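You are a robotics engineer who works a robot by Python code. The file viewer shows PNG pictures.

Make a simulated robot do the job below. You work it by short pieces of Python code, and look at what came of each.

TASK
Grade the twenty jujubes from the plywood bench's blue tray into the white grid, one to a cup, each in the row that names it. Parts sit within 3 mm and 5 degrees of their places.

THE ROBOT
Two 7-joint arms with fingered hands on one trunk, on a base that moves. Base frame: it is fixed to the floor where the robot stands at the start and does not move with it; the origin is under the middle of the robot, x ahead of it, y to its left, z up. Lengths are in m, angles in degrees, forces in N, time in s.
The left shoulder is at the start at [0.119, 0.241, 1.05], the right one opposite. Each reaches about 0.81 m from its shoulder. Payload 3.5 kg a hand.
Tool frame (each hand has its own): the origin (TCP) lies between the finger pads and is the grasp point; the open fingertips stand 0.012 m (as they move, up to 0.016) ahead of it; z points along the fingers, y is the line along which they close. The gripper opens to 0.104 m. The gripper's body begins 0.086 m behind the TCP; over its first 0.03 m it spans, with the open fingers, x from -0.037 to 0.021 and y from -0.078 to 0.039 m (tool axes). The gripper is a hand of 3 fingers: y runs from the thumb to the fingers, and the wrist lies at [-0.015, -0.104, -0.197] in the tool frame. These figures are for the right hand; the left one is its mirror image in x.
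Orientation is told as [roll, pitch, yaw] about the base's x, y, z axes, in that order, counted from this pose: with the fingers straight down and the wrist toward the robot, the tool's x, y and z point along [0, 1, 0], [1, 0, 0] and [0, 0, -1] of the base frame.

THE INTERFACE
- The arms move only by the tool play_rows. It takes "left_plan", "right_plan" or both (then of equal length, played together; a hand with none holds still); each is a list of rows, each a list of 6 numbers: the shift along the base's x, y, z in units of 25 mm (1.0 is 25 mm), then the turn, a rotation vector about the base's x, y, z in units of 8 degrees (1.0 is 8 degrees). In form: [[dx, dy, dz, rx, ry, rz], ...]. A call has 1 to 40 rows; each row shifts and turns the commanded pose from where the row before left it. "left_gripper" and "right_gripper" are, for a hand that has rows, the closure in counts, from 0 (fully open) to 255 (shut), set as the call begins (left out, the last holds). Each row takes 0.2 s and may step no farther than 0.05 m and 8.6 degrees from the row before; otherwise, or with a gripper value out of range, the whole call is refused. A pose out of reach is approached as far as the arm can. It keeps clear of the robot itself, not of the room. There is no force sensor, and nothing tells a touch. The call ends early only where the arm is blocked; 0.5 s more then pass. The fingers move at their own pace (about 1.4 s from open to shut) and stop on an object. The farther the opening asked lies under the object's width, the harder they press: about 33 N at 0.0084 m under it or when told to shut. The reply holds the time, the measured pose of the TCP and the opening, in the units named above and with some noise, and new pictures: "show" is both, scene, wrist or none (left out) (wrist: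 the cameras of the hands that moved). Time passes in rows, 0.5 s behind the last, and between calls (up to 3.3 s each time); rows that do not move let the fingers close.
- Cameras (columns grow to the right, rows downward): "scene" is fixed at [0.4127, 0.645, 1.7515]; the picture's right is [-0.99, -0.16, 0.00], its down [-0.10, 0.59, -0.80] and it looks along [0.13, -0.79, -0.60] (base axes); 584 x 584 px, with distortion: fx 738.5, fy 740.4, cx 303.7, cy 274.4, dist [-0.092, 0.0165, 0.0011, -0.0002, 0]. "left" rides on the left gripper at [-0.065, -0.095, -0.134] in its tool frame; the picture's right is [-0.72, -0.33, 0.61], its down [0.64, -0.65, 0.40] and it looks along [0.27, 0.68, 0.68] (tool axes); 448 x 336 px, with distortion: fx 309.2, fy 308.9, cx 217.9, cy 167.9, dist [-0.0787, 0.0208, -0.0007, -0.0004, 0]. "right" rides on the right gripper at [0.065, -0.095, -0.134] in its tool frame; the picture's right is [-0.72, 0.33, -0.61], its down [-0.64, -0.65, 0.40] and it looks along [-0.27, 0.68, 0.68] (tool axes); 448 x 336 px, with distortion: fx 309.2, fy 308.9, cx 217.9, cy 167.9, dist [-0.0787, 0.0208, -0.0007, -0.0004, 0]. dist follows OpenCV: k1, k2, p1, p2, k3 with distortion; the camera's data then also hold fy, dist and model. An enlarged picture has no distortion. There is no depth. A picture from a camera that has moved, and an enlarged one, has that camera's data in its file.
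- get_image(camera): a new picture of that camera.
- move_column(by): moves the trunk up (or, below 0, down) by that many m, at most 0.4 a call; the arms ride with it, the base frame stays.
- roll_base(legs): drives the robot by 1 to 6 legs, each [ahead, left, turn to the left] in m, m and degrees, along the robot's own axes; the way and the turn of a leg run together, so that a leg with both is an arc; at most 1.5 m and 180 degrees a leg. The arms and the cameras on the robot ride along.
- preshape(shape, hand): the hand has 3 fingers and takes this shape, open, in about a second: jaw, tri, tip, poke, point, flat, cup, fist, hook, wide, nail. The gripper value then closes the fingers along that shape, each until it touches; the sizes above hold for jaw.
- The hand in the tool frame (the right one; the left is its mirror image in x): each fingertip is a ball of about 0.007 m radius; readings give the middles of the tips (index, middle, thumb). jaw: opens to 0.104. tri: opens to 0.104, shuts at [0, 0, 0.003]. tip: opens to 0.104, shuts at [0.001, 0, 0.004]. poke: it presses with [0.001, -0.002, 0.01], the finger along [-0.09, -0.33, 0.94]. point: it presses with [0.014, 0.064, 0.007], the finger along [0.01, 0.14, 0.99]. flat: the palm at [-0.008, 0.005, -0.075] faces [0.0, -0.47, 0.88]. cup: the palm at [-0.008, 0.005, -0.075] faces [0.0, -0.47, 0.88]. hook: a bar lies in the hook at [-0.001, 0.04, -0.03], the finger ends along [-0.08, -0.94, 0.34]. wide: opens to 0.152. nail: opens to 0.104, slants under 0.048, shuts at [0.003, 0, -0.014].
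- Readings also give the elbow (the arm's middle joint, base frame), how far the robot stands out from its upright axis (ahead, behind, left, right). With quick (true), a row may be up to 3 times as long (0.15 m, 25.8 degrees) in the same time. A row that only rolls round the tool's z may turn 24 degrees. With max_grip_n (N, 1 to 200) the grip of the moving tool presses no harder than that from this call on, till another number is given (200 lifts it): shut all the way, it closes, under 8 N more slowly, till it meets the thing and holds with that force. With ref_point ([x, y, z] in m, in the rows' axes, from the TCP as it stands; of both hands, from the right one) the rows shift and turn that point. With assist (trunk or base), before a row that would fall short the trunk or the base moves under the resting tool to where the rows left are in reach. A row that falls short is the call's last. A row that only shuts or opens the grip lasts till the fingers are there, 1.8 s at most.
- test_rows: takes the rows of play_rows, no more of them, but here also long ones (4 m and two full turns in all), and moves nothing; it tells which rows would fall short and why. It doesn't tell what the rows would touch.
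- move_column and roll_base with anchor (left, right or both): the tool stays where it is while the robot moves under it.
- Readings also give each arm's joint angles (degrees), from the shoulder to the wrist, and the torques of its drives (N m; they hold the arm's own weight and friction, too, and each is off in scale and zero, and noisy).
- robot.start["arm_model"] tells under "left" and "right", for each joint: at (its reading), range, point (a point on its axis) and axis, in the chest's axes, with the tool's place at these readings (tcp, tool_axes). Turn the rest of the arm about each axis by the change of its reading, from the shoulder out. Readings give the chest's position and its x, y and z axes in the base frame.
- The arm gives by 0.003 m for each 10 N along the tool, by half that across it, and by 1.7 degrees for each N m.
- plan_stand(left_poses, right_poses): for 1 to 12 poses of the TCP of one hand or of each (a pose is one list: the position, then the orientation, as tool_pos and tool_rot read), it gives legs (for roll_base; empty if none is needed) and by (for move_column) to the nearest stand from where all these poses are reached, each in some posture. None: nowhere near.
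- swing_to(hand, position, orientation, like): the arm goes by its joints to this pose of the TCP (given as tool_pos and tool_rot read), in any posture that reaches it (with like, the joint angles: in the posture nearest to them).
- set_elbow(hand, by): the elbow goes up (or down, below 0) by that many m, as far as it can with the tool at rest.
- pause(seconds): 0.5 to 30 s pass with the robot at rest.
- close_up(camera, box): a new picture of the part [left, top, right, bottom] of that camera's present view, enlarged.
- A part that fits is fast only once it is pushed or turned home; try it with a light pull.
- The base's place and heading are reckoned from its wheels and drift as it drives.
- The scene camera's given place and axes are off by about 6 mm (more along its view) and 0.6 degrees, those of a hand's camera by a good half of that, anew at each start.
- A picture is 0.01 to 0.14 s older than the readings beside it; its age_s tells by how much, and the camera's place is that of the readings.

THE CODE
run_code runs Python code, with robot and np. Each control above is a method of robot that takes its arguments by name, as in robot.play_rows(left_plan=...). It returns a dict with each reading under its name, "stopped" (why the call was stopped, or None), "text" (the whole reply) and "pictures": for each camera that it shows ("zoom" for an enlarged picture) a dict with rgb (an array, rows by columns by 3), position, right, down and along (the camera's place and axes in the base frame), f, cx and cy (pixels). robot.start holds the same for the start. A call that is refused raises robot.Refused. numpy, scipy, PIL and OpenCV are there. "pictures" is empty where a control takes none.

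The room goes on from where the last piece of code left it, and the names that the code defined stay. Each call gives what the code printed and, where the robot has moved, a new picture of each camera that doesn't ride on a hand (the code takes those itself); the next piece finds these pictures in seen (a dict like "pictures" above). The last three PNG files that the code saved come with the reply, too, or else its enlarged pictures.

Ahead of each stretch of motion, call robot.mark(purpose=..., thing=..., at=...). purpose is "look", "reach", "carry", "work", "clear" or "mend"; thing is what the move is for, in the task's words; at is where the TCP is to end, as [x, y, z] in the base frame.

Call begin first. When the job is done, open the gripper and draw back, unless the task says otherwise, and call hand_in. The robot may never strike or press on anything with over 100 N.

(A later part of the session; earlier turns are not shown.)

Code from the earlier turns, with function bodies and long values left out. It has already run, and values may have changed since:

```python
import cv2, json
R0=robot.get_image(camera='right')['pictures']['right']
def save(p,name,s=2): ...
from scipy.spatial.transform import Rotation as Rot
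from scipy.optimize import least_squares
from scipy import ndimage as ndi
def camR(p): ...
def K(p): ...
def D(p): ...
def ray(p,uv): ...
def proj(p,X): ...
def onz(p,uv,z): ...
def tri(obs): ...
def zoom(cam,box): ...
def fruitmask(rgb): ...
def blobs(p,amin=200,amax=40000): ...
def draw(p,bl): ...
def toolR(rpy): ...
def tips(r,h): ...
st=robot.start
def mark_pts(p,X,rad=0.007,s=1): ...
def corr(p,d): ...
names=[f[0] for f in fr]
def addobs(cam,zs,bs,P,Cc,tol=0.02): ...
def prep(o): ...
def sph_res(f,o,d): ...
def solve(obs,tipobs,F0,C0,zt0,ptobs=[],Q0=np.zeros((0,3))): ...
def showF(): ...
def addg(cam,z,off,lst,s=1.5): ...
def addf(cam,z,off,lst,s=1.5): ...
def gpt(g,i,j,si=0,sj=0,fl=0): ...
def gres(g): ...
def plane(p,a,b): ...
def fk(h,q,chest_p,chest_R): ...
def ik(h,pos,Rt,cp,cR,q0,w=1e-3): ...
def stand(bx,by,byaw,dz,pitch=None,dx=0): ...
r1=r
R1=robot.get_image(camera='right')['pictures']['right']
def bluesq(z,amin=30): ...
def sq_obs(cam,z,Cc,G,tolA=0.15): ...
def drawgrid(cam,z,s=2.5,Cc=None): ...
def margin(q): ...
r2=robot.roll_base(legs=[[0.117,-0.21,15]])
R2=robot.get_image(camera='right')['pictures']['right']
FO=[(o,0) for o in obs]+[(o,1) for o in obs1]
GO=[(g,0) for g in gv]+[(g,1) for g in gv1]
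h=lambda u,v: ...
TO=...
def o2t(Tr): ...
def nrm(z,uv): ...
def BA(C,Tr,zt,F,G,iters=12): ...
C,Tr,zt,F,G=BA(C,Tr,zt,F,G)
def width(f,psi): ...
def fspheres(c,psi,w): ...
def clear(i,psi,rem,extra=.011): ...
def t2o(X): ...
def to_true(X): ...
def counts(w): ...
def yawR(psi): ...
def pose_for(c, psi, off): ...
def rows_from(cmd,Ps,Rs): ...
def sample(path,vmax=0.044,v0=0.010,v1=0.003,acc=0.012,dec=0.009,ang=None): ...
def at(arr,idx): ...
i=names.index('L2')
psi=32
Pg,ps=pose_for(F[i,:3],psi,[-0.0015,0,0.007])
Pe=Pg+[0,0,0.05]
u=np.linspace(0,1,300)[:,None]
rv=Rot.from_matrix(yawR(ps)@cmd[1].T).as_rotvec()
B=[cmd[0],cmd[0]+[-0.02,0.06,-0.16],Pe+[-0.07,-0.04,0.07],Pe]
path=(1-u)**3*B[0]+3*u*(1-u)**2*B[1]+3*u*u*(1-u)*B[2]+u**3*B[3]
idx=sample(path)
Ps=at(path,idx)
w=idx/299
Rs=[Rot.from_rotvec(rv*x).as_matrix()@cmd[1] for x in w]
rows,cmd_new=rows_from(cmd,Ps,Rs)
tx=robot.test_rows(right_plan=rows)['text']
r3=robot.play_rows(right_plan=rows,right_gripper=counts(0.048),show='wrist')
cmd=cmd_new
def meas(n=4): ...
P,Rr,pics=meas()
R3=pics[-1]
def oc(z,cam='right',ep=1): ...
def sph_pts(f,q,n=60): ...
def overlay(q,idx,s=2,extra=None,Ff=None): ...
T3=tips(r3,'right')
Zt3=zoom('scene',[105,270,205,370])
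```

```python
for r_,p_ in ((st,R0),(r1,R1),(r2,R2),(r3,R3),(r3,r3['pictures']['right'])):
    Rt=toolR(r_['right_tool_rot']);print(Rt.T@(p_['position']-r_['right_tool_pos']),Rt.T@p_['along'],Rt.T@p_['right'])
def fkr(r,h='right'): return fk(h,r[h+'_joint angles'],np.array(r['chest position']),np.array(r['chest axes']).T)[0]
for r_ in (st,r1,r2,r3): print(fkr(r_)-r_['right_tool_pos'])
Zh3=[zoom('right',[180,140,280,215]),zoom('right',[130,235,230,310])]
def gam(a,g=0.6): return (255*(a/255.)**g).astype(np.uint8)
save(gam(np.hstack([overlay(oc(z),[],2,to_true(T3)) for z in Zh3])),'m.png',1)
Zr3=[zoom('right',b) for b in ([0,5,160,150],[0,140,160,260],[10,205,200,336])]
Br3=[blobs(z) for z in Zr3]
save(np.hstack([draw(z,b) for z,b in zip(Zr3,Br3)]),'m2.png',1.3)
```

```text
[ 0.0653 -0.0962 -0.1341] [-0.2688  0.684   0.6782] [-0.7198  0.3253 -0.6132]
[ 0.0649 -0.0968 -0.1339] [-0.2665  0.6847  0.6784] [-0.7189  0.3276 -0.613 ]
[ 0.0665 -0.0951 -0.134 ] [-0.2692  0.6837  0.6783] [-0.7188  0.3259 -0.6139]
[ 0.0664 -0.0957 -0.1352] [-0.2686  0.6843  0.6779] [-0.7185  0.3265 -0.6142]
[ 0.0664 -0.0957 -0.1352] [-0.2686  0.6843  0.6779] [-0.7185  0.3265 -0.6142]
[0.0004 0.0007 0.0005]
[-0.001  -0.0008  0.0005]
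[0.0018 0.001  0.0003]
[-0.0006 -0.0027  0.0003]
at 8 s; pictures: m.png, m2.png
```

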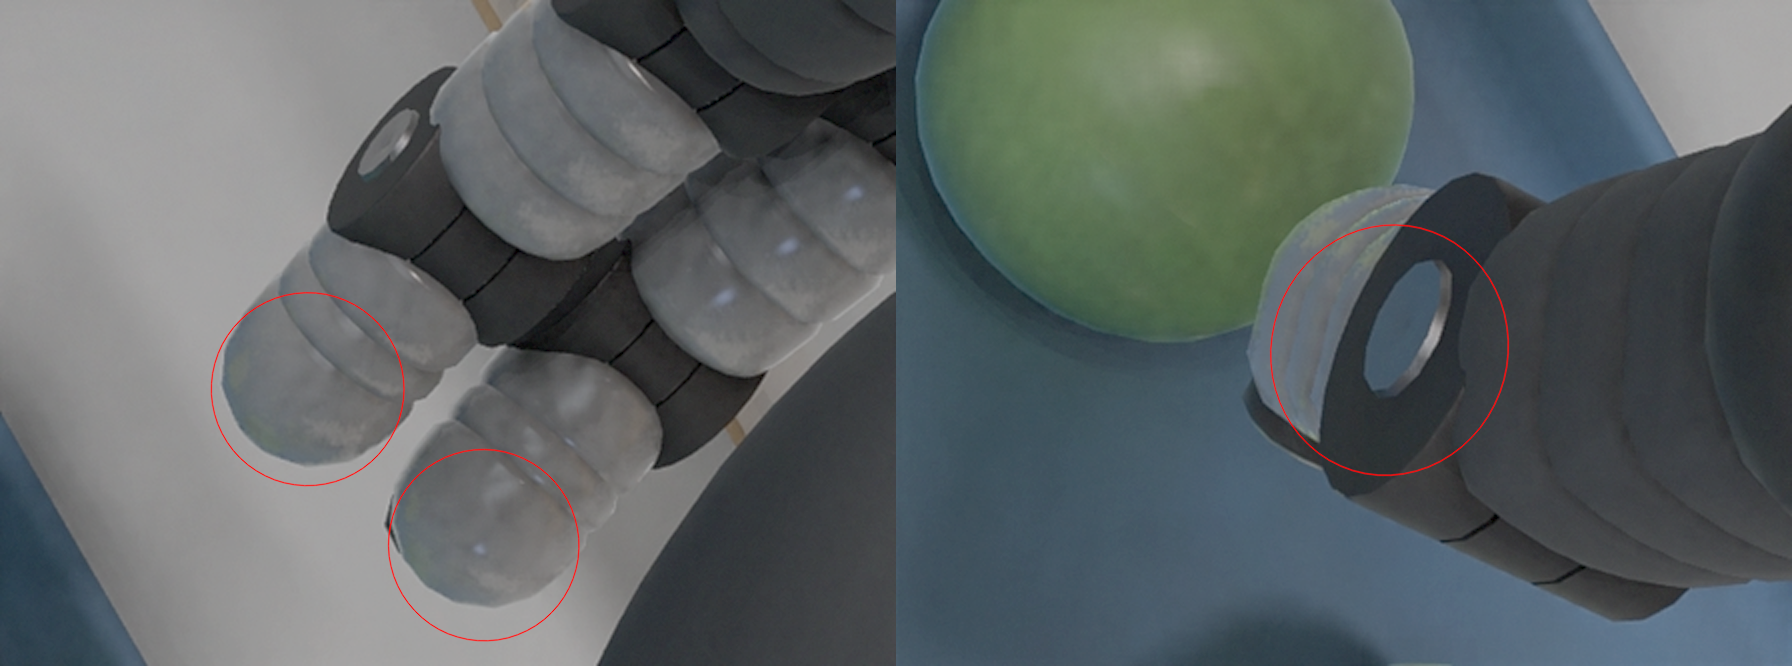

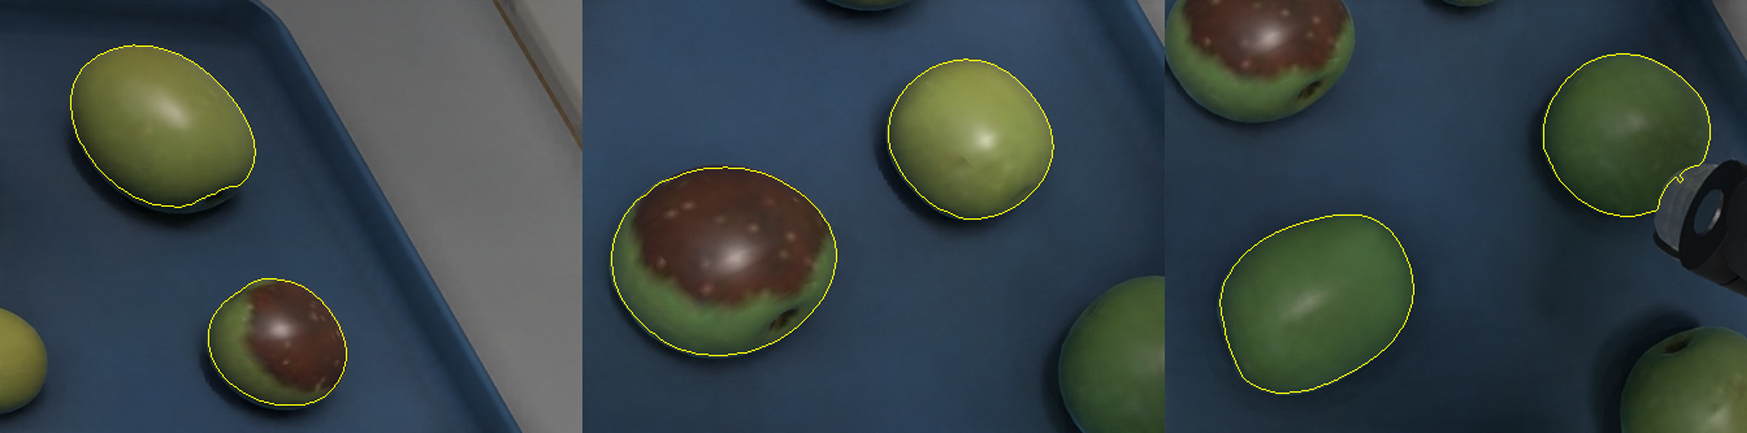

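```python
Ms=[camR(p_)@toolR(r_['right_tool_rot']) for r_,p_ in ((st,R0),(r1,R1),(r2,R2),(r3,R3))]
def orth(M):
    U,S,V=np.linalg.svd(M);return U@V
Mc=orth(np.mean(Ms,0));camoff=np.array([0.0654,-0.0954,-0.1342])
def tool_from_cam(p):
    Rt=orth(camR(p).T@Mc);return p['position']-Rt@camoff,Rt
def tipsc(r,p):
    P,Rt=tool_from_cam(p);return P+np.array(r['right_fingertips'])@Rt.T
for r_,p_ in ((st,R0),(r1,R1),(r2,R2),(r3,R3)): print(tool_from_cam(p_)[0],r_['right_tool_pos'])
T3c=tipsc(r3,R3);T0c=tipsc(st,R0)
h2=lambda u,v:((u+.5)/2-.5,(v+.5)/2-.5)
TO2=[]
for (cam,z,uv,X,sg),ep in TO:
    if cam=='right':
        k=int(np.argmin(np.linalg.norm(T0c-X,axis=1)));X=T0c[k]
    if cam=='scene': sg=sg*1.6
    TO2.append(((cam,z,uv,X,sg),ep))
TO=TO2+[(('right',Zh3[0],h2(318,369),T3c[0],3),1),(('right',Zh3[0],h2(487,511),T3c[1],3),1),(('right',Zh3[1],h2(474,320),T3c[2],8),1),
 (('scene',Zt3,h2(451,851),T3c[0],2.5),1),(('scene',Zt3,h2(423,762),T3c[1],4),1),(('scene',Zt3,h2(886,699),T3c[2],2.5),1)]
def addobs1(cam,zs,bs,tol=0.008,rem=range(20)):
    out=[]
    for z,bl in zip(zs,bs):
        q=oc(z,cam)
        for b in bl:
            e=np.linalg.norm(np.cross(F[:,:3]-q['position'],ray(q,b['c'])[0]),axis=1);i=int(e.argmin())
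            if e[i]<tol and i in rem: out.append(((cam,z,b,i),1))
    return out
FO+=addobs1('right',Zr3,Br3)
Fold=F.copy()
C,Tr,zt,F,G=BA(C,Tr,zt,F,G)
print(C,Tr,zt,G);print(t2o(F[names.index('L2'),:3]),Pg)
save(overlay(oc(R3),range(20),3,to_true(T3c)),'m.png',1)
save(overlay(oc(Zt3,'scene'),range(20),2,to_true(T3c)),'m2.png',1)
```

```text
[ 0.4416 -0.3543  1.139 ] [0.4425, -0.3542, 1.1391]
[ 0.443  -0.3545  1.3174] [0.4443, -0.3543, 1.3177]
[ 0.6655 -0.4133  1.3188] [0.6655, -0.4143, 1.319]
[ 0.7621 -0.17    0.9711] [0.7628, -0.1707, 0.97]
rms [0.3, 0.57, 0.54, 0.8, 0.59, 0.66, 0.24, 0.45, 0.58, 1.05]
sd T [0.0008 0.0008 0.002 ] zt 0.0007515025450680017 G [0.0014 0.0012 0.0025 0.0001 0.0002 0.001  0.001  0.0001]
nuis mm/mrad [[ 0.   0.   0.  -0.  -0.   0. ]
 [-0.   0.   0.1  0.1  0.2 -0.5]
 [-0.2 -0.1  0.8 -0.5  0.5  0.4]
 [ 0.3  0.1 -0.3  1.  -2.8  0.5]
 [ 0.1  0.1 -0.3  1.4 -0.  -0.4]
 [-0.1 -0.1  0.2 -0.7  1.2  0. ]
 [ 0.2 -0.3  0.1 -1.6 -1.4 -0.4]
 [-0.   0.1 -0.3  0.3  0.2  0.2]]
{'scene': array([-0.0006,  0.0088, -0.0033,  0.004 , -0.0124,  0.0003]), 'left': array([ 0.0023, -0.0017,  0.0007,  0.0038, -0.0056, -0.001 ]), 'right': array([-0.0003,  0.0022, -0.0003,  0.0035, -0.0072, -0.0015])} [-0.0022  0.0011  0.0034] 0.8943328187902263 [ 0.7277 -0.597   0.1116  0.0562  0.0561  0.9049  0.8912  0.0108]
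[ 0.7629 -0.1701  0.9122] [ 0.7602 -0.1707  0.9209]
at 8 s; pictures: m.png, m2.png
```

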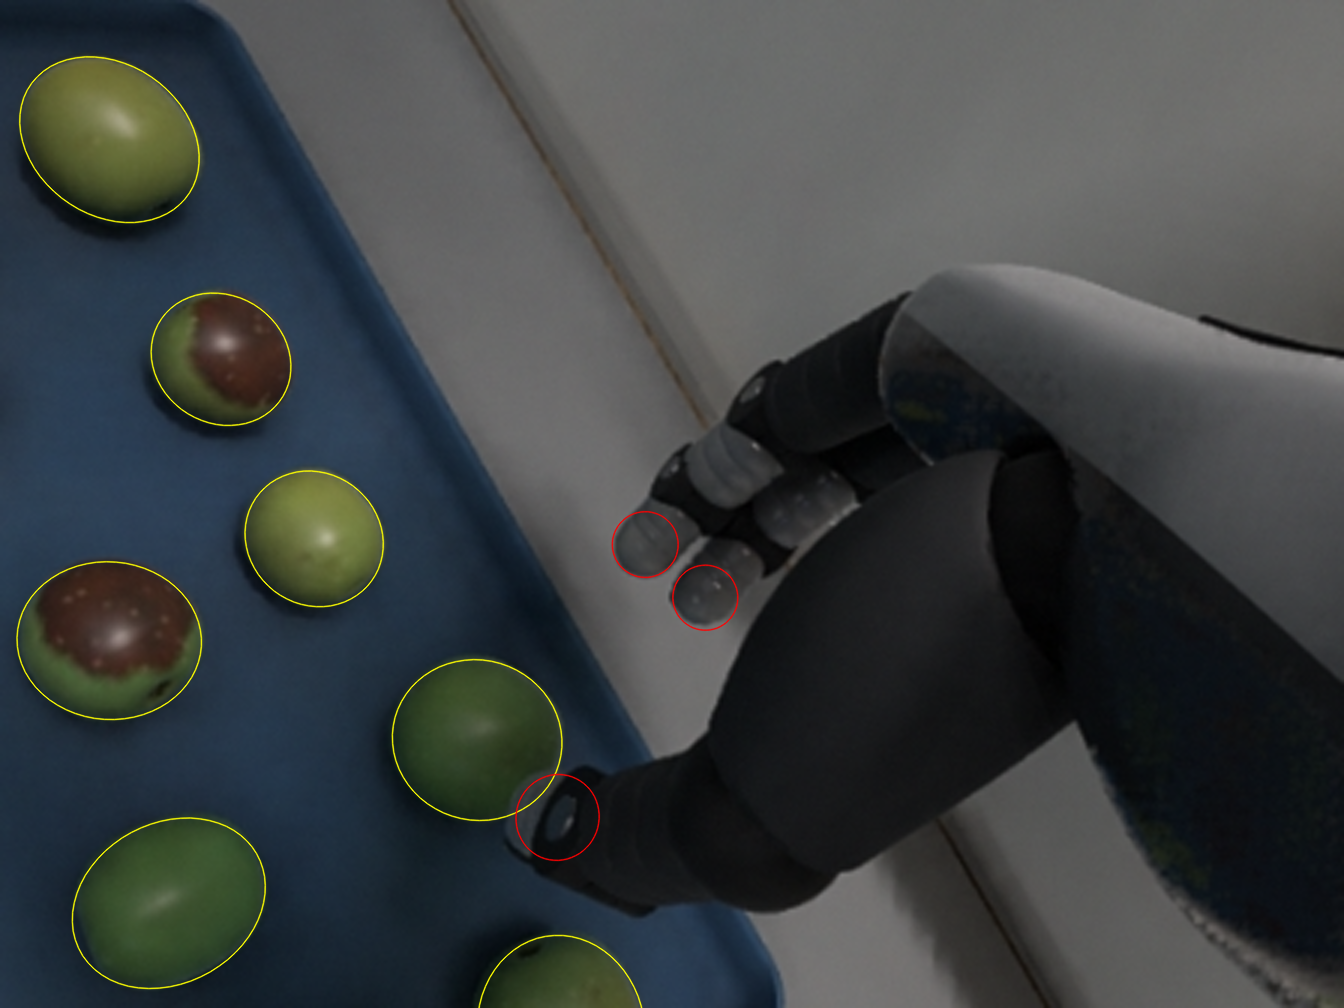

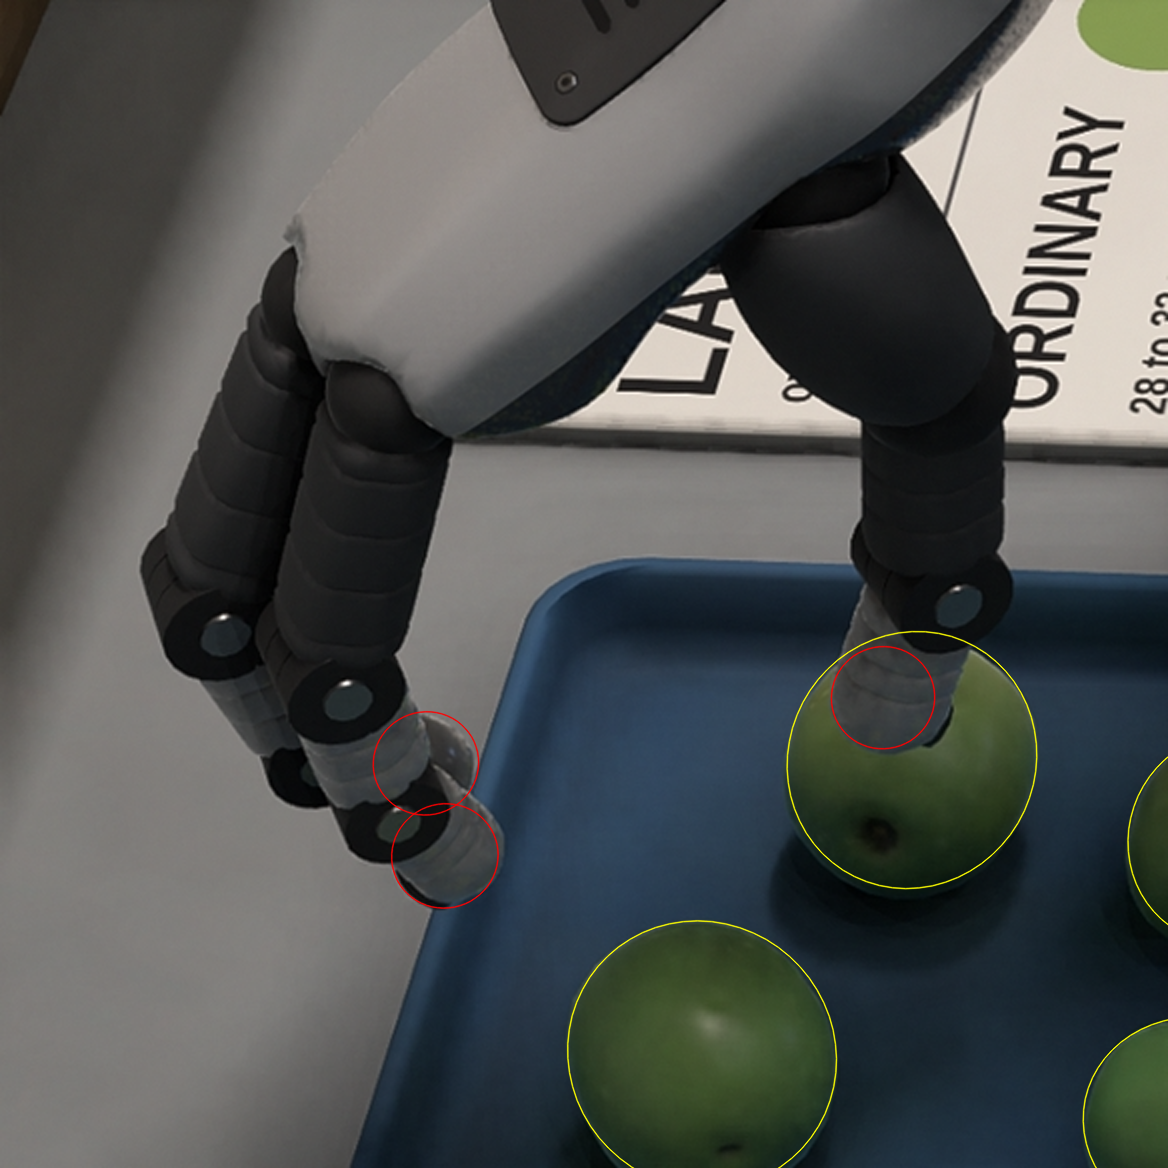

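```python
cmd=(tool_from_cam(R3)[0]*0.7+0.3*np.array(r3['right_tool_pos'])*np.array([1,1,0])+0.3*np.array([0,0,0.971]),cmd[1]);print(cmd[0])
i=names.index('L2');OFF=np.array([-0.0015,0,0.006])
Pg,ps=pose_for(F[i,:3],32,OFF)
fr_=[0.2,0.52,0.8,0.95,1.0];Ps=[cmd[0]+(Pg-cmd[0])*np.array([min(1,f*1.9),min(1,f*1.9),f]) for f in fr_]
rows,cmd=rows_from(cmd,Ps,[yawR(ps)]*5)
r4=robot.play_rows(right_plan=rows,show='wrist');R4=r4['pictures']['right']
print(r4['stopped'],Pg,tool_from_cam(R4)[0],r4['right_tool_pos'],r4['right_tool_rot'])
Z4=zoom('right',[130,140,290,310]);Zs4=zoom('scene',[115,300,215,400])
save(np.hstack([gam(overlay(oc(Z4),[i],2,to_true(tipsc(r4,R4)))),cv2.resize(gam(overlay(oc(Zs4,'scene'),[i],2,to_true(tipsc(r4,R4)))),(666,666))]),'m.png',1)
```

```text
[ 0.7623 -0.1702  0.9711]
None [ 0.7621 -0.1688  0.9182] [ 0.7612 -0.1692  0.9174] [0.7616, -0.1685, 0.9164] [-0.2, 0.0, 31.7]
at 9 s; pictures: scene, m.png
```

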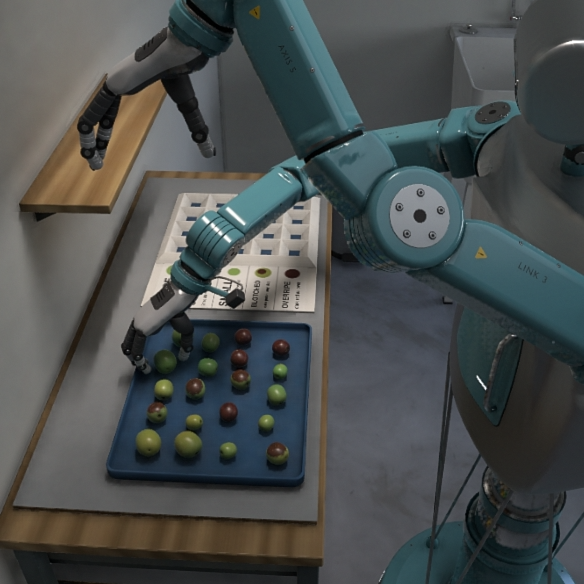

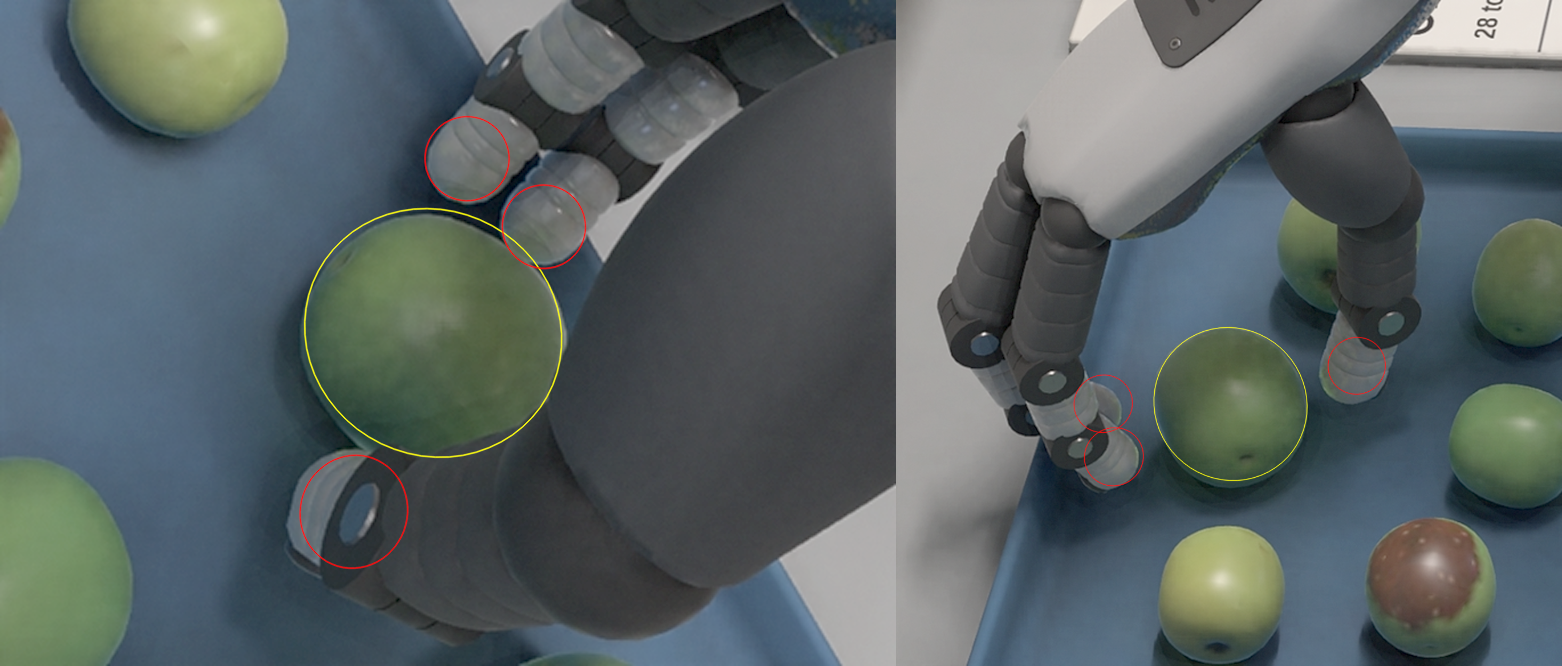

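```python
r5=robot.play_rows(right_plan=[[0]*6],right_gripper=255,max_grip_n=5,show='wrist');R5=r5['pictures']['right']
print(r5['time_s'],r4['time_s'],r5['stopped'],r5['right_grip_width'],r5['right_fingertips'],tool_from_cam(R5)[0])
Z5=zoom('right',[130,140,290,310]);Zs5=zoom('scene',[115,300,215,400])
save(np.hstack([gam(overlay(oc(Z5),[i],2,to_true(tipsc(r5,R5)))),cv2.resize(gam(overlay(oc(Zs5,'scene'),[i],2,to_true(tipsc(r5,R5)))),(666,666))]),'m.png',1)
```

```text
10.8 9.5 None 0.0336 [[0.0054, 0.0217, 0.0043], [-0.0106, 0.023, 0.0039], [-0.0004, -0.0253, 0.0025]] [ 0.7614 -0.1693  0.9179]
at 11 s; pictures: scene, m.png
```

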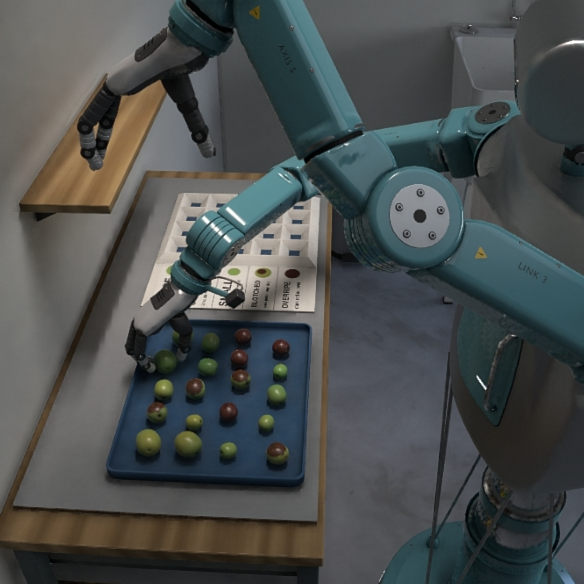

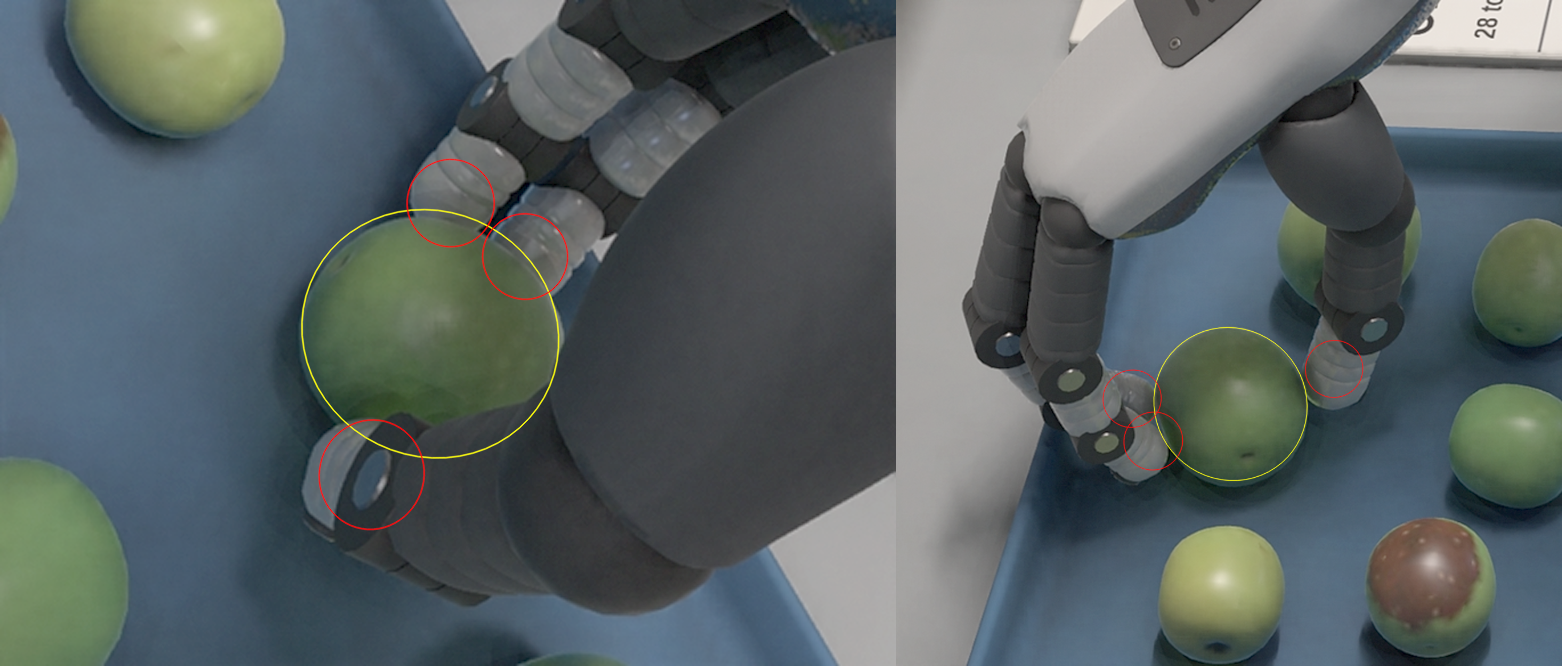

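```python
SH=np.array([0.263,-0.41])
def arc(P0,P1,zc=0.982,a0=0.016,a1=0.016):
    t=np.linspace(0,np.pi,500);n=3.0
    x=(1-np.sign(np.cos(t))*np.abs(np.cos(t))**(2/n))/2;zz=np.abs(np.sin(t))**(2/n)
    z0,z1=P0[2]+a0,P1[2]+a1
    z=np.where(t<np.pi/2,z0+(zc-z0)*zz,z1+(zc-z1)*zz)
    xy=P0[:2]+(P1[:2]-P0[:2])*x[:,None]
    rmin=min(0.385,np.linalg.norm(P0[:2]-SH),np.linalg.norm(P1[:2]-SH))
    for bow in np.arange(0,0.12,0.005):
        xy2=xy+np.array([1,0])*(bow*np.sin(np.pi*x))[:,None]
        if np.linalg.norm(xy2-SH,axis=1).min()>=rmin-0.002: break
    mid=np.c_[xy2,z]
    k=np.linspace(0,1,30)[:,None]
    path=np.vstack([(P0+k*[0,0,a0])[:-1],mid,(P1+(1-k)*[0,0,a1])[1:]]);w=np.r_[np.zeros(29),x,np.ones(29)]
    s=np.r_[0,np.cumsum(np.linalg.norm(np.diff(path,axis=0),axis=1))];ss=np.linspace(0,s[-1],900)
    return np.array([np.interp(ss,s,path[:,j]) for j in range(3)]).T,np.interp(ss,s,w)
def arc_rows(cmd,P1,ps1,**kw):
    path,w=arc(cmd[0],P1,**kw)
    rv=Rot.from_matrix(yawR(ps1)@cmd[1].T).as_rotvec()
    idx=sample(path,ang=w*np.degrees(np.linalg.norm(rv)),vmax=0.047)
    Ps=at(path,idx);Rs=[Rot.from_rotvec(rv*x).as_matrix()@cmd[1] for x in at(w,idx)]
    rows,c=rows_from(cmd,Ps,Rs);return rows,c,Ps
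def cup(i,j): return gpt(G,i+.5,j+.5,0,0,1)
def held_off(i,P,Rt,r):
    # fruit centre in tool frame: x and z as it lay, y from the fingertips
    o=Rt.T@(t2o(F[i,:3])-P);return o
off=held_off(i,*tool_from_cam(R5),r5);print(off)
PSI_C=np.degrees(G[2])-45
c=cup(0,3)+[0,0,F[i,5]]
Pp,ps=pose_for(c,PSI_C,off)
rows,cmd_new,Ps=arc_rows(cmd,Pp+[0,0,0.025],ps,a1=0.004);print(len(rows),Ps)
tx=robot.test_rows(right_plan=rows)['text'];print(tx)
assert 'every row is in reach' in tx
robot.mark(purpose='carry',thing='large jujube to the LARGE row',at=[float(x) for x in Pp])
r6=robot.play_rows(right_plan=rows,show='wrist');cmd=cmd_new;R6=r6['pictures']['right']
print(r6['text'],cmd[0],tool_from_cam(R6)[0])
save(gam(R6['rgb'],0.8),'m.png',2)
```

```text
[-0.0015  0.0009  0.0057]
17 [[ 0.7621 -0.1688  0.9283]
 [ 0.7625 -0.1711  0.9486]
 [ 0.7669 -0.1959  0.9659]
 [ 0.7739 -0.2358  0.9747]
 [ 0.7816 -0.2792  0.9791]
 [ 0.7892 -0.3227  0.9811]
 [ 0.7969 -0.3663  0.9819]
 [ 0.8046 -0.4099  0.982 ]
 [ 0.8123 -0.4535  0.982 ]
 [ 0.82   -0.4971  0.9816]
 [ 0.8276 -0.5407  0.9804]
 [ 0.8352 -0.5835  0.9779]
 [ 0.8415 -0.6195  0.9737]
 [ 0.8464 -0.6472  0.9673]
 [ 0.8495 -0.6647  0.957 ]
 [ 0.8501 -0.6681  0.9449]
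 [ 0.8501 -0.6681  0.94  ]]
every row is in reach
right fingertips at the last pose, as now bent (base frame): [[0.87, -0.678, 0.936], [0.86, -0.692, 0.936], [0.83, -0.653, 0.937]]
time_s: 14.6
left_tool_pos: [0.6803, -0.026, 1.3717]
left_tool_rot: [0.0, -0.3, 15.1]
left_grip_width: 0.1035
left_shape: jaw
left_fingertips: [[-0.0055, 0.058, 0.0024], [0.0101, 0.0585, 0.0037], [-0.0008, -0.0582, 0.002]]
left_joint angles: [119.1, -9.1, -39.5, 43.8, 38.9, -111.0, 35.9]
left_joint torques: [13.34, 1.26, 2.85, 1.97, -0.23, 0.3, 0.13]
left_elbow: [0.4098, 0.0638, 1.3668]
right_tool_pos: [0.8496, -0.6695, 0.9405]
right_tool_rot: [-0.3, -0.1, -39.0]
right_grip_width: 0.0299
right_shape: jaw
right_fingertips: [[0.0065, 0.0209, 0.004], [-0.0109, 0.0212, 0.0034], [0.0, -0.0238, 0.0036]]
right_joint angles: [68.8, 61.4, -62.4, 53.2, 49.0, -59.8, 52.6]
right_joint torques: [10.49, 4.52, 5.22, 1.31, -0.44, 0.6, 0.06]
right_elbow: [0.4841, -0.6114, 1.1661]
right joints allow a turn about the tool's z of: [40.0, -50.0]
trunk travel left (down, up): [-0.329, 0.425]
robot x, y, heading: [0.1445, -0.1918, 15.2]
stands out: [0.635, 0.24, 0.301, 0.709]
chest position: [0.1829, -0.1792, 1.2338]
chest axes: [[0.9593, 0.2616, -0.106], [-0.2631, 0.9648, 0.0], [0.1022, 0.0279, 0.9944]] [ 0.8501 -0.6681  0.94  ] [ 0.8482 -0.6711  0.9403]
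at 15 s; pictures: scene, m.png
```

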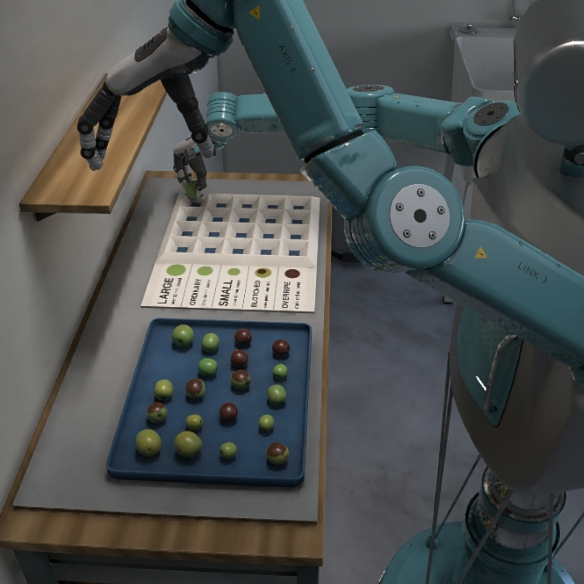

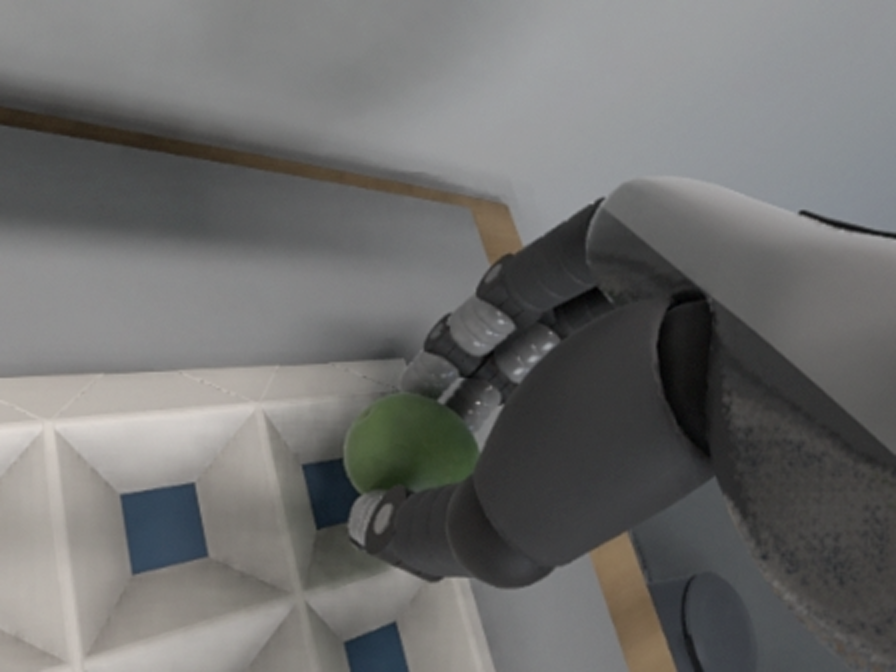

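```python
P6,Rt6=tool_from_cam(R6)
def heldF(i,P,Rt,off,dpsi):
    f=F[i].copy();f[:3]=to_true(P+Rt@off);f[3]+=np.radians(dpsi);return f
fh=heldF(i,P6,Rt6,off,PSI_C-32)
Z6=zoom('right',[130,140,290,310]);Zs6=zoom('scene',[145,140,245,240])
save(np.hstack([gam(overlay(oc(Z6),[],2,to_true(tipsc(r6,R6)),[fh])),cv2.resize(gam(overlay(oc(Zs6,'scene'),[],2,to_true(tipsc(r6,R6)),[fh])),(666,666))]),'m.png',1)
def drawgrid1(q,s=3,a=None):
    if a is None: a=cv2.resize(q['rgb'],None,fx=s,fy=s,interpolation=cv2.INTER_CUBIC)
    pts=np.array([gpt(G,i,j) for i in range(6) for j in range(5)]+[gpt(G,i+.5,j+.5,a_,b_,1) for i in range(5) for j in range(4) for a_ in (-1,1) for b_ in (-1,1)])
    v=pts-q['position'];ok=v@q['along']/np.linalg.norm(v,axis=1)>0.65
    for k,u in enumerate((proj(q,pts)+.5)*s-.5):
        if ok[k]: cv2.circle(a,(int(round(u[0])),int(round(u[1]))),2,(255,0,0) if k<30 else (255,255,0),-1)
    return a
Zg6=zoom('right',[0,170,230,336])
save(drawgrid1(oc(Zg6)),'m2.png',1)
```

```text
at 15 s; pictures: m.png, m2.png
```

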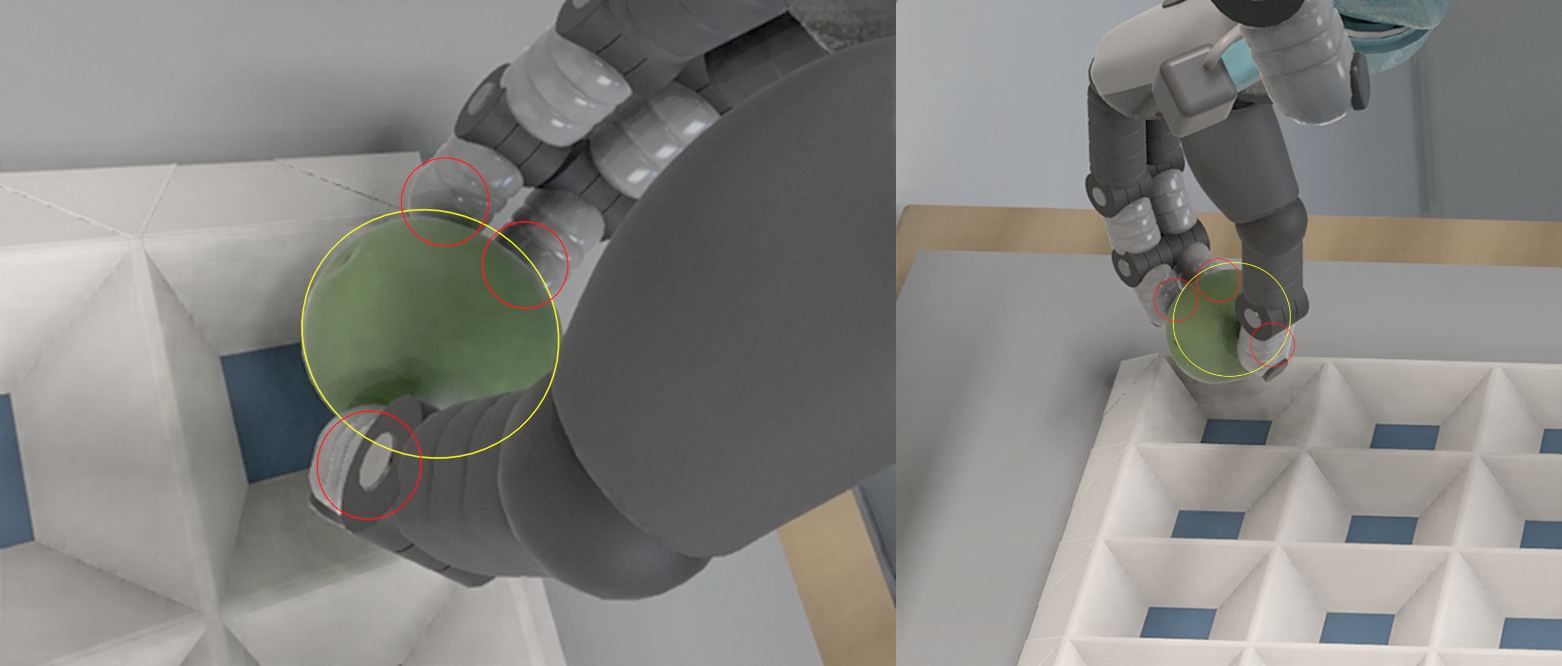

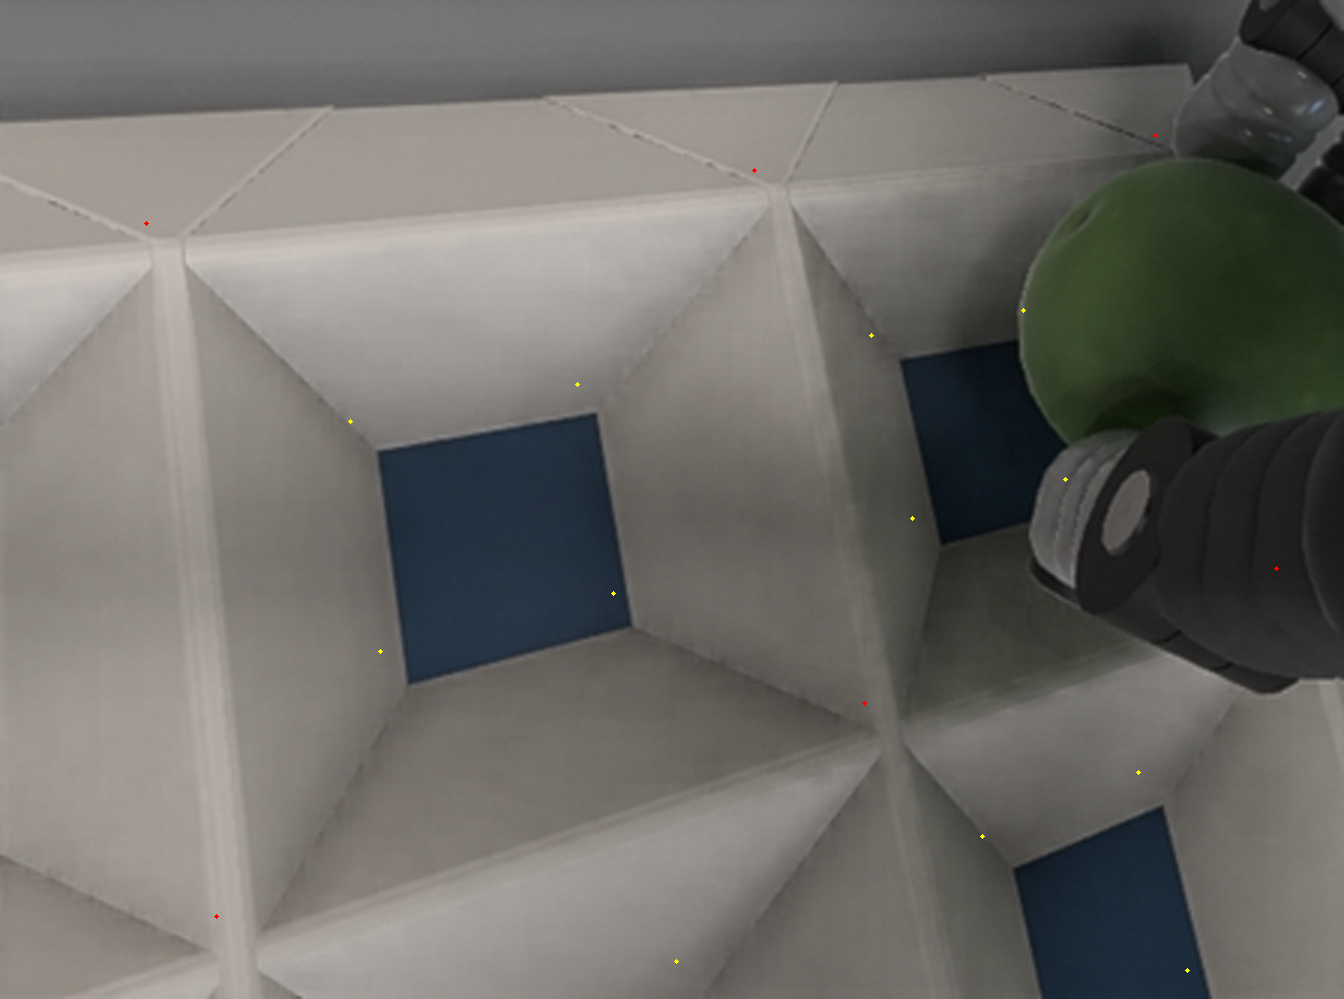

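```python
h3=lambda u,v:((u+.5)/3-.5,(v+.5)/3-.5)
new=[('right',Zg6,h3(u_,v_),i_,j_,0,0,0) for i_,j_,u_,v_ in [(0,2,168,250),(0,3,778,194),(1,2,235,957),(1,3,889,738)]]
new+=[('right',Zg6,h3(u_,v_),i_+.5,j_+.5,si,sj,1) for i_,j_,si,sj,u_,v_ in [(0,2,-1,-1,377,451),(0,2,-1,1,597,413),(0,2,1,1,632,626),(0,2,1,-1,409,685),(0,3,-1,-1,900,359),(0,3,1,-1,941,545),(1,3,-1,-1,1013,869),(1,3,-1,1,1163,805)]]
def pnp(q,uv,X,sp=0.003,sr=0.003):
    def res(d): return np.r_[(proj(corr(q,d),X)-uv).ravel()/0.7,d[:3]/sp,d[3:]/sr]
    s=least_squares(res,np.zeros(6),x_scale=0.001,loss='soft_l1');return s.x,np.sqrt(np.mean(res(s.x)[:-6]**2))*0.7
uv=np.array([g[2] for g in new]);X=np.array([gpt(G,*g[3:]) for g in new])
d,e=pnp(oc(Zg6),uv,X);print(d,e,corr(oc(Zg6),d)['position']-oc(Zg6)['position'])
# free depth and floor size
def res(x):
    g=G.copy();g[6]=x[6];g[7]=x[7]
    return np.r_[(proj(corr(oc(Zg6),x[:6]),[gpt(g,*k[3:]) for k in new])-uv).ravel()/0.7,x[:3]/.003,x[3:6]/.003]
s=least_squares(res,np.r_[d,G[6],G[7]],x_scale=0.001);print(s.x,G[5]-s.x[6],np.sqrt(np.mean(s.fun**2)))
def fmask(rgb):
    a=cv2.GaussianBlur(rgb.astype(np.float32),(0,0),1.0);R,Gc,B=a[...,0],a[...,1],a[...,2]
    return (np.maximum(R,Gc)>1.33*B+2)
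def edge_pts(q,f,n=72,band=0.004):
    # outline points of the fruit near its predicted outline
    m=fmask(q['rgb']).astype(np.float32);u=sph_pts(f,q,n+1)[:-1];c=u.mean(0);out=[]
    rad=np.linalg.norm(u-c,axis=1).mean();b=band/f[5]
    for p in u:
        t=np.linspace(1-b,1+b,41);P=c+(p-c)*t[:,None]
        v=ndi.map_coordinates(m,[P[:,1],P[:,0]],order=1,cval=-1)
        if v.min()<0 or v[0]<.5 or v[-1]>.5: continue
        k=np.nonzero(v>.5)[0].max();out.append(P[k]*.5+P[k+1]*.5)
    return np.array(out).reshape(-1,2)
def fit_centre(views,f,sig=(.003,.003,.003),band=0.004):
    f=f.copy();c0=f[:3].copy()
    for it in range(2):
        E=[(q,edge_pts(q,f,band=band)) for q in views];Dd=[(q['position'],ray(q,e)) for q,e in E if len(e)>3]
        def res(x):
            g=f.copy();g[:3]=x
            return np.concatenate([sph_res(g,o,d)/0.0005 for o,d in Dd]+[(x-c0)/np.array(sig)])
        f[:3]=least_squares(res,f[:3],loss='cauchy',x_scale=.001).x
    return f,E
qh=corr(oc(Z6),d);qs=oc(Zs6,'scene')
f0=fh.copy();f0[:3]+=qh['position']-oc(Z6)['position']
f1,E=fit_centre([qh,qs],f0);print(fh[:3],f0[:3],f1[:3],'target',cup(0,3),[len(e) for q,e in E], 'cmd-based',to_true(cmd[0]+cmd[1]@off))
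def showfit(E,f,name):
    ims=[]
    for q,e in E:
        a=gam(overlay(q,[],2,None,[f]))
        for p in e: cv2.circle(a,(int(p[0]*2+.5),int(p[1]*2+.5)),2,(255,0,255),-1)
        ims.append(cv2.resize(a,(int(a.shape[1]*666/a.shape[0]),666)))
    save(np.hstack(ims),name,1)
showfit(E,f1,'m.png')
```

```text
[-0.0023 -0.0018  0.0023 -0.0039  0.006   0.0015] 0.9180132154341335 [ 0.0029  0.0004 -0.0023]
[-0.0028 -0.002   0.0021 -0.0033  0.0026  0.0022  0.8917  0.0106] 0.013151046515420206 0.9602946727647784
[ 0.8469 -0.6711  0.9346] [ 0.8498 -0.6707  0.9324] [ 0.8487 -0.6707  0.9315] target [ 0.8487 -0.668   0.8912] [49, 44] cmd-based [ 0.8487 -0.668   0.9343]
at 15 s; pictures: m.png
```

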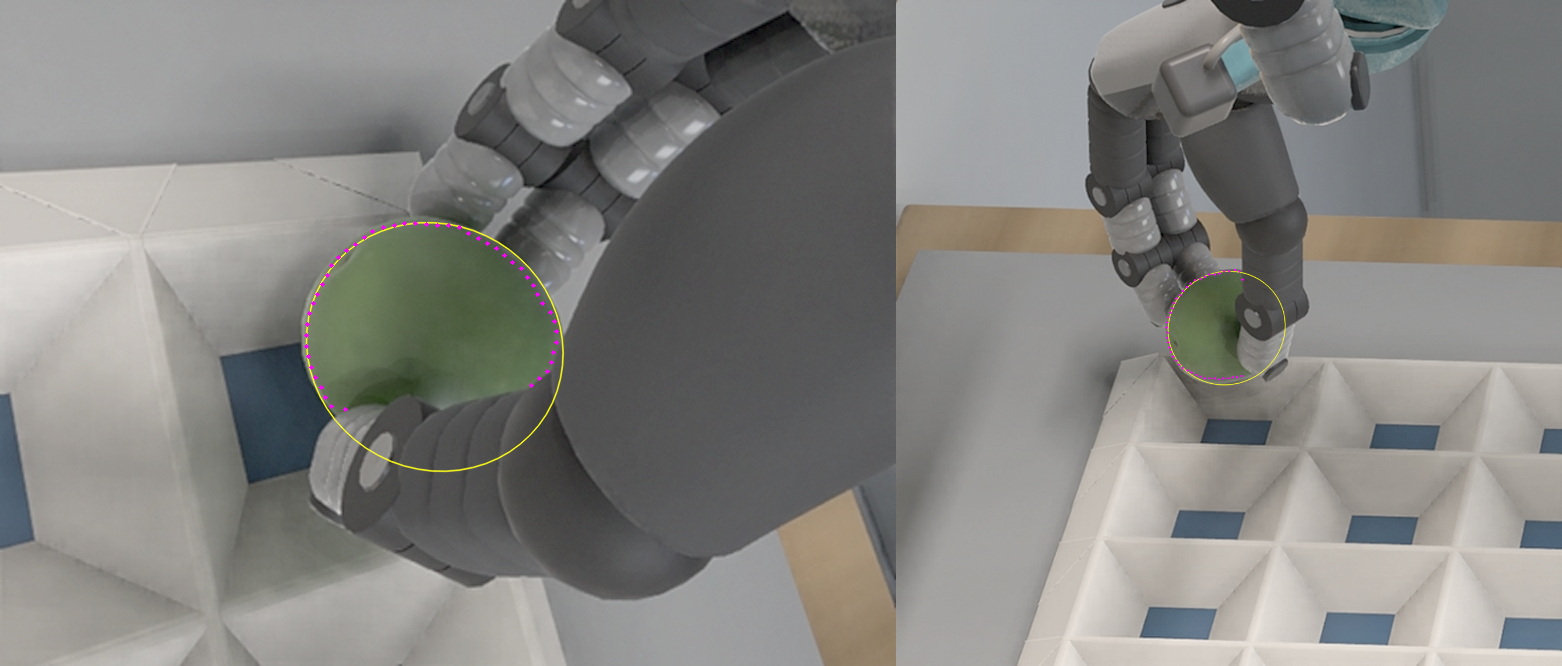

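```python
GO+=[(g,1) for g in new]
dP=np.array([-0.0008,0.0027,-0.0215]);P1=cmd[0]+dP
Ps=[cmd[0]+dP*np.array([a,a,b]) for a,b in ((.6,.3),(1,.7),(1,.93),(1,1))]
rows,cmd=rows_from(cmd,Ps,[cmd[1]]*4)
r7=robot.play_rows(right_plan=rows,show='wrist');R7=r7['pictures']['right']
print(r7['stopped'],cmd[0],tool_from_cam(R7)[0],r7['right_tool_pos'],r7['right_tool_rot'],r7['right_grip_width'],r7['right_fingertips'])
Z7=zoom('right',[60,140,290,310]);Zs7=zoom('scene',[145,150,245,250])
ft=fh.copy();ft[:3]=cup(0,3)+[0,0,ft[5]]
save(np.hstack([gam(drawgrid1(oc(Z7),2,overlay(oc(Z7),[],2,None,[ft]))),cv2.resize(gam(overlay(oc(Zs7,'scene'),[],2,None,[ft])),(666,666))]),'m.png',1)
```

```text
None [ 0.8493 -0.6654  0.9185] [ 0.8476 -0.666   0.9183] [0.8481, -0.6673, 0.9178] [-0.2, -0.2, -38.9] 0.0299 [[0.0065, 0.0209, 0.004], [-0.0109, 0.0212, 0.0034], [0.0, -0.0238, 0.0036]]
at 16 s; pictures: scene, m.png
```

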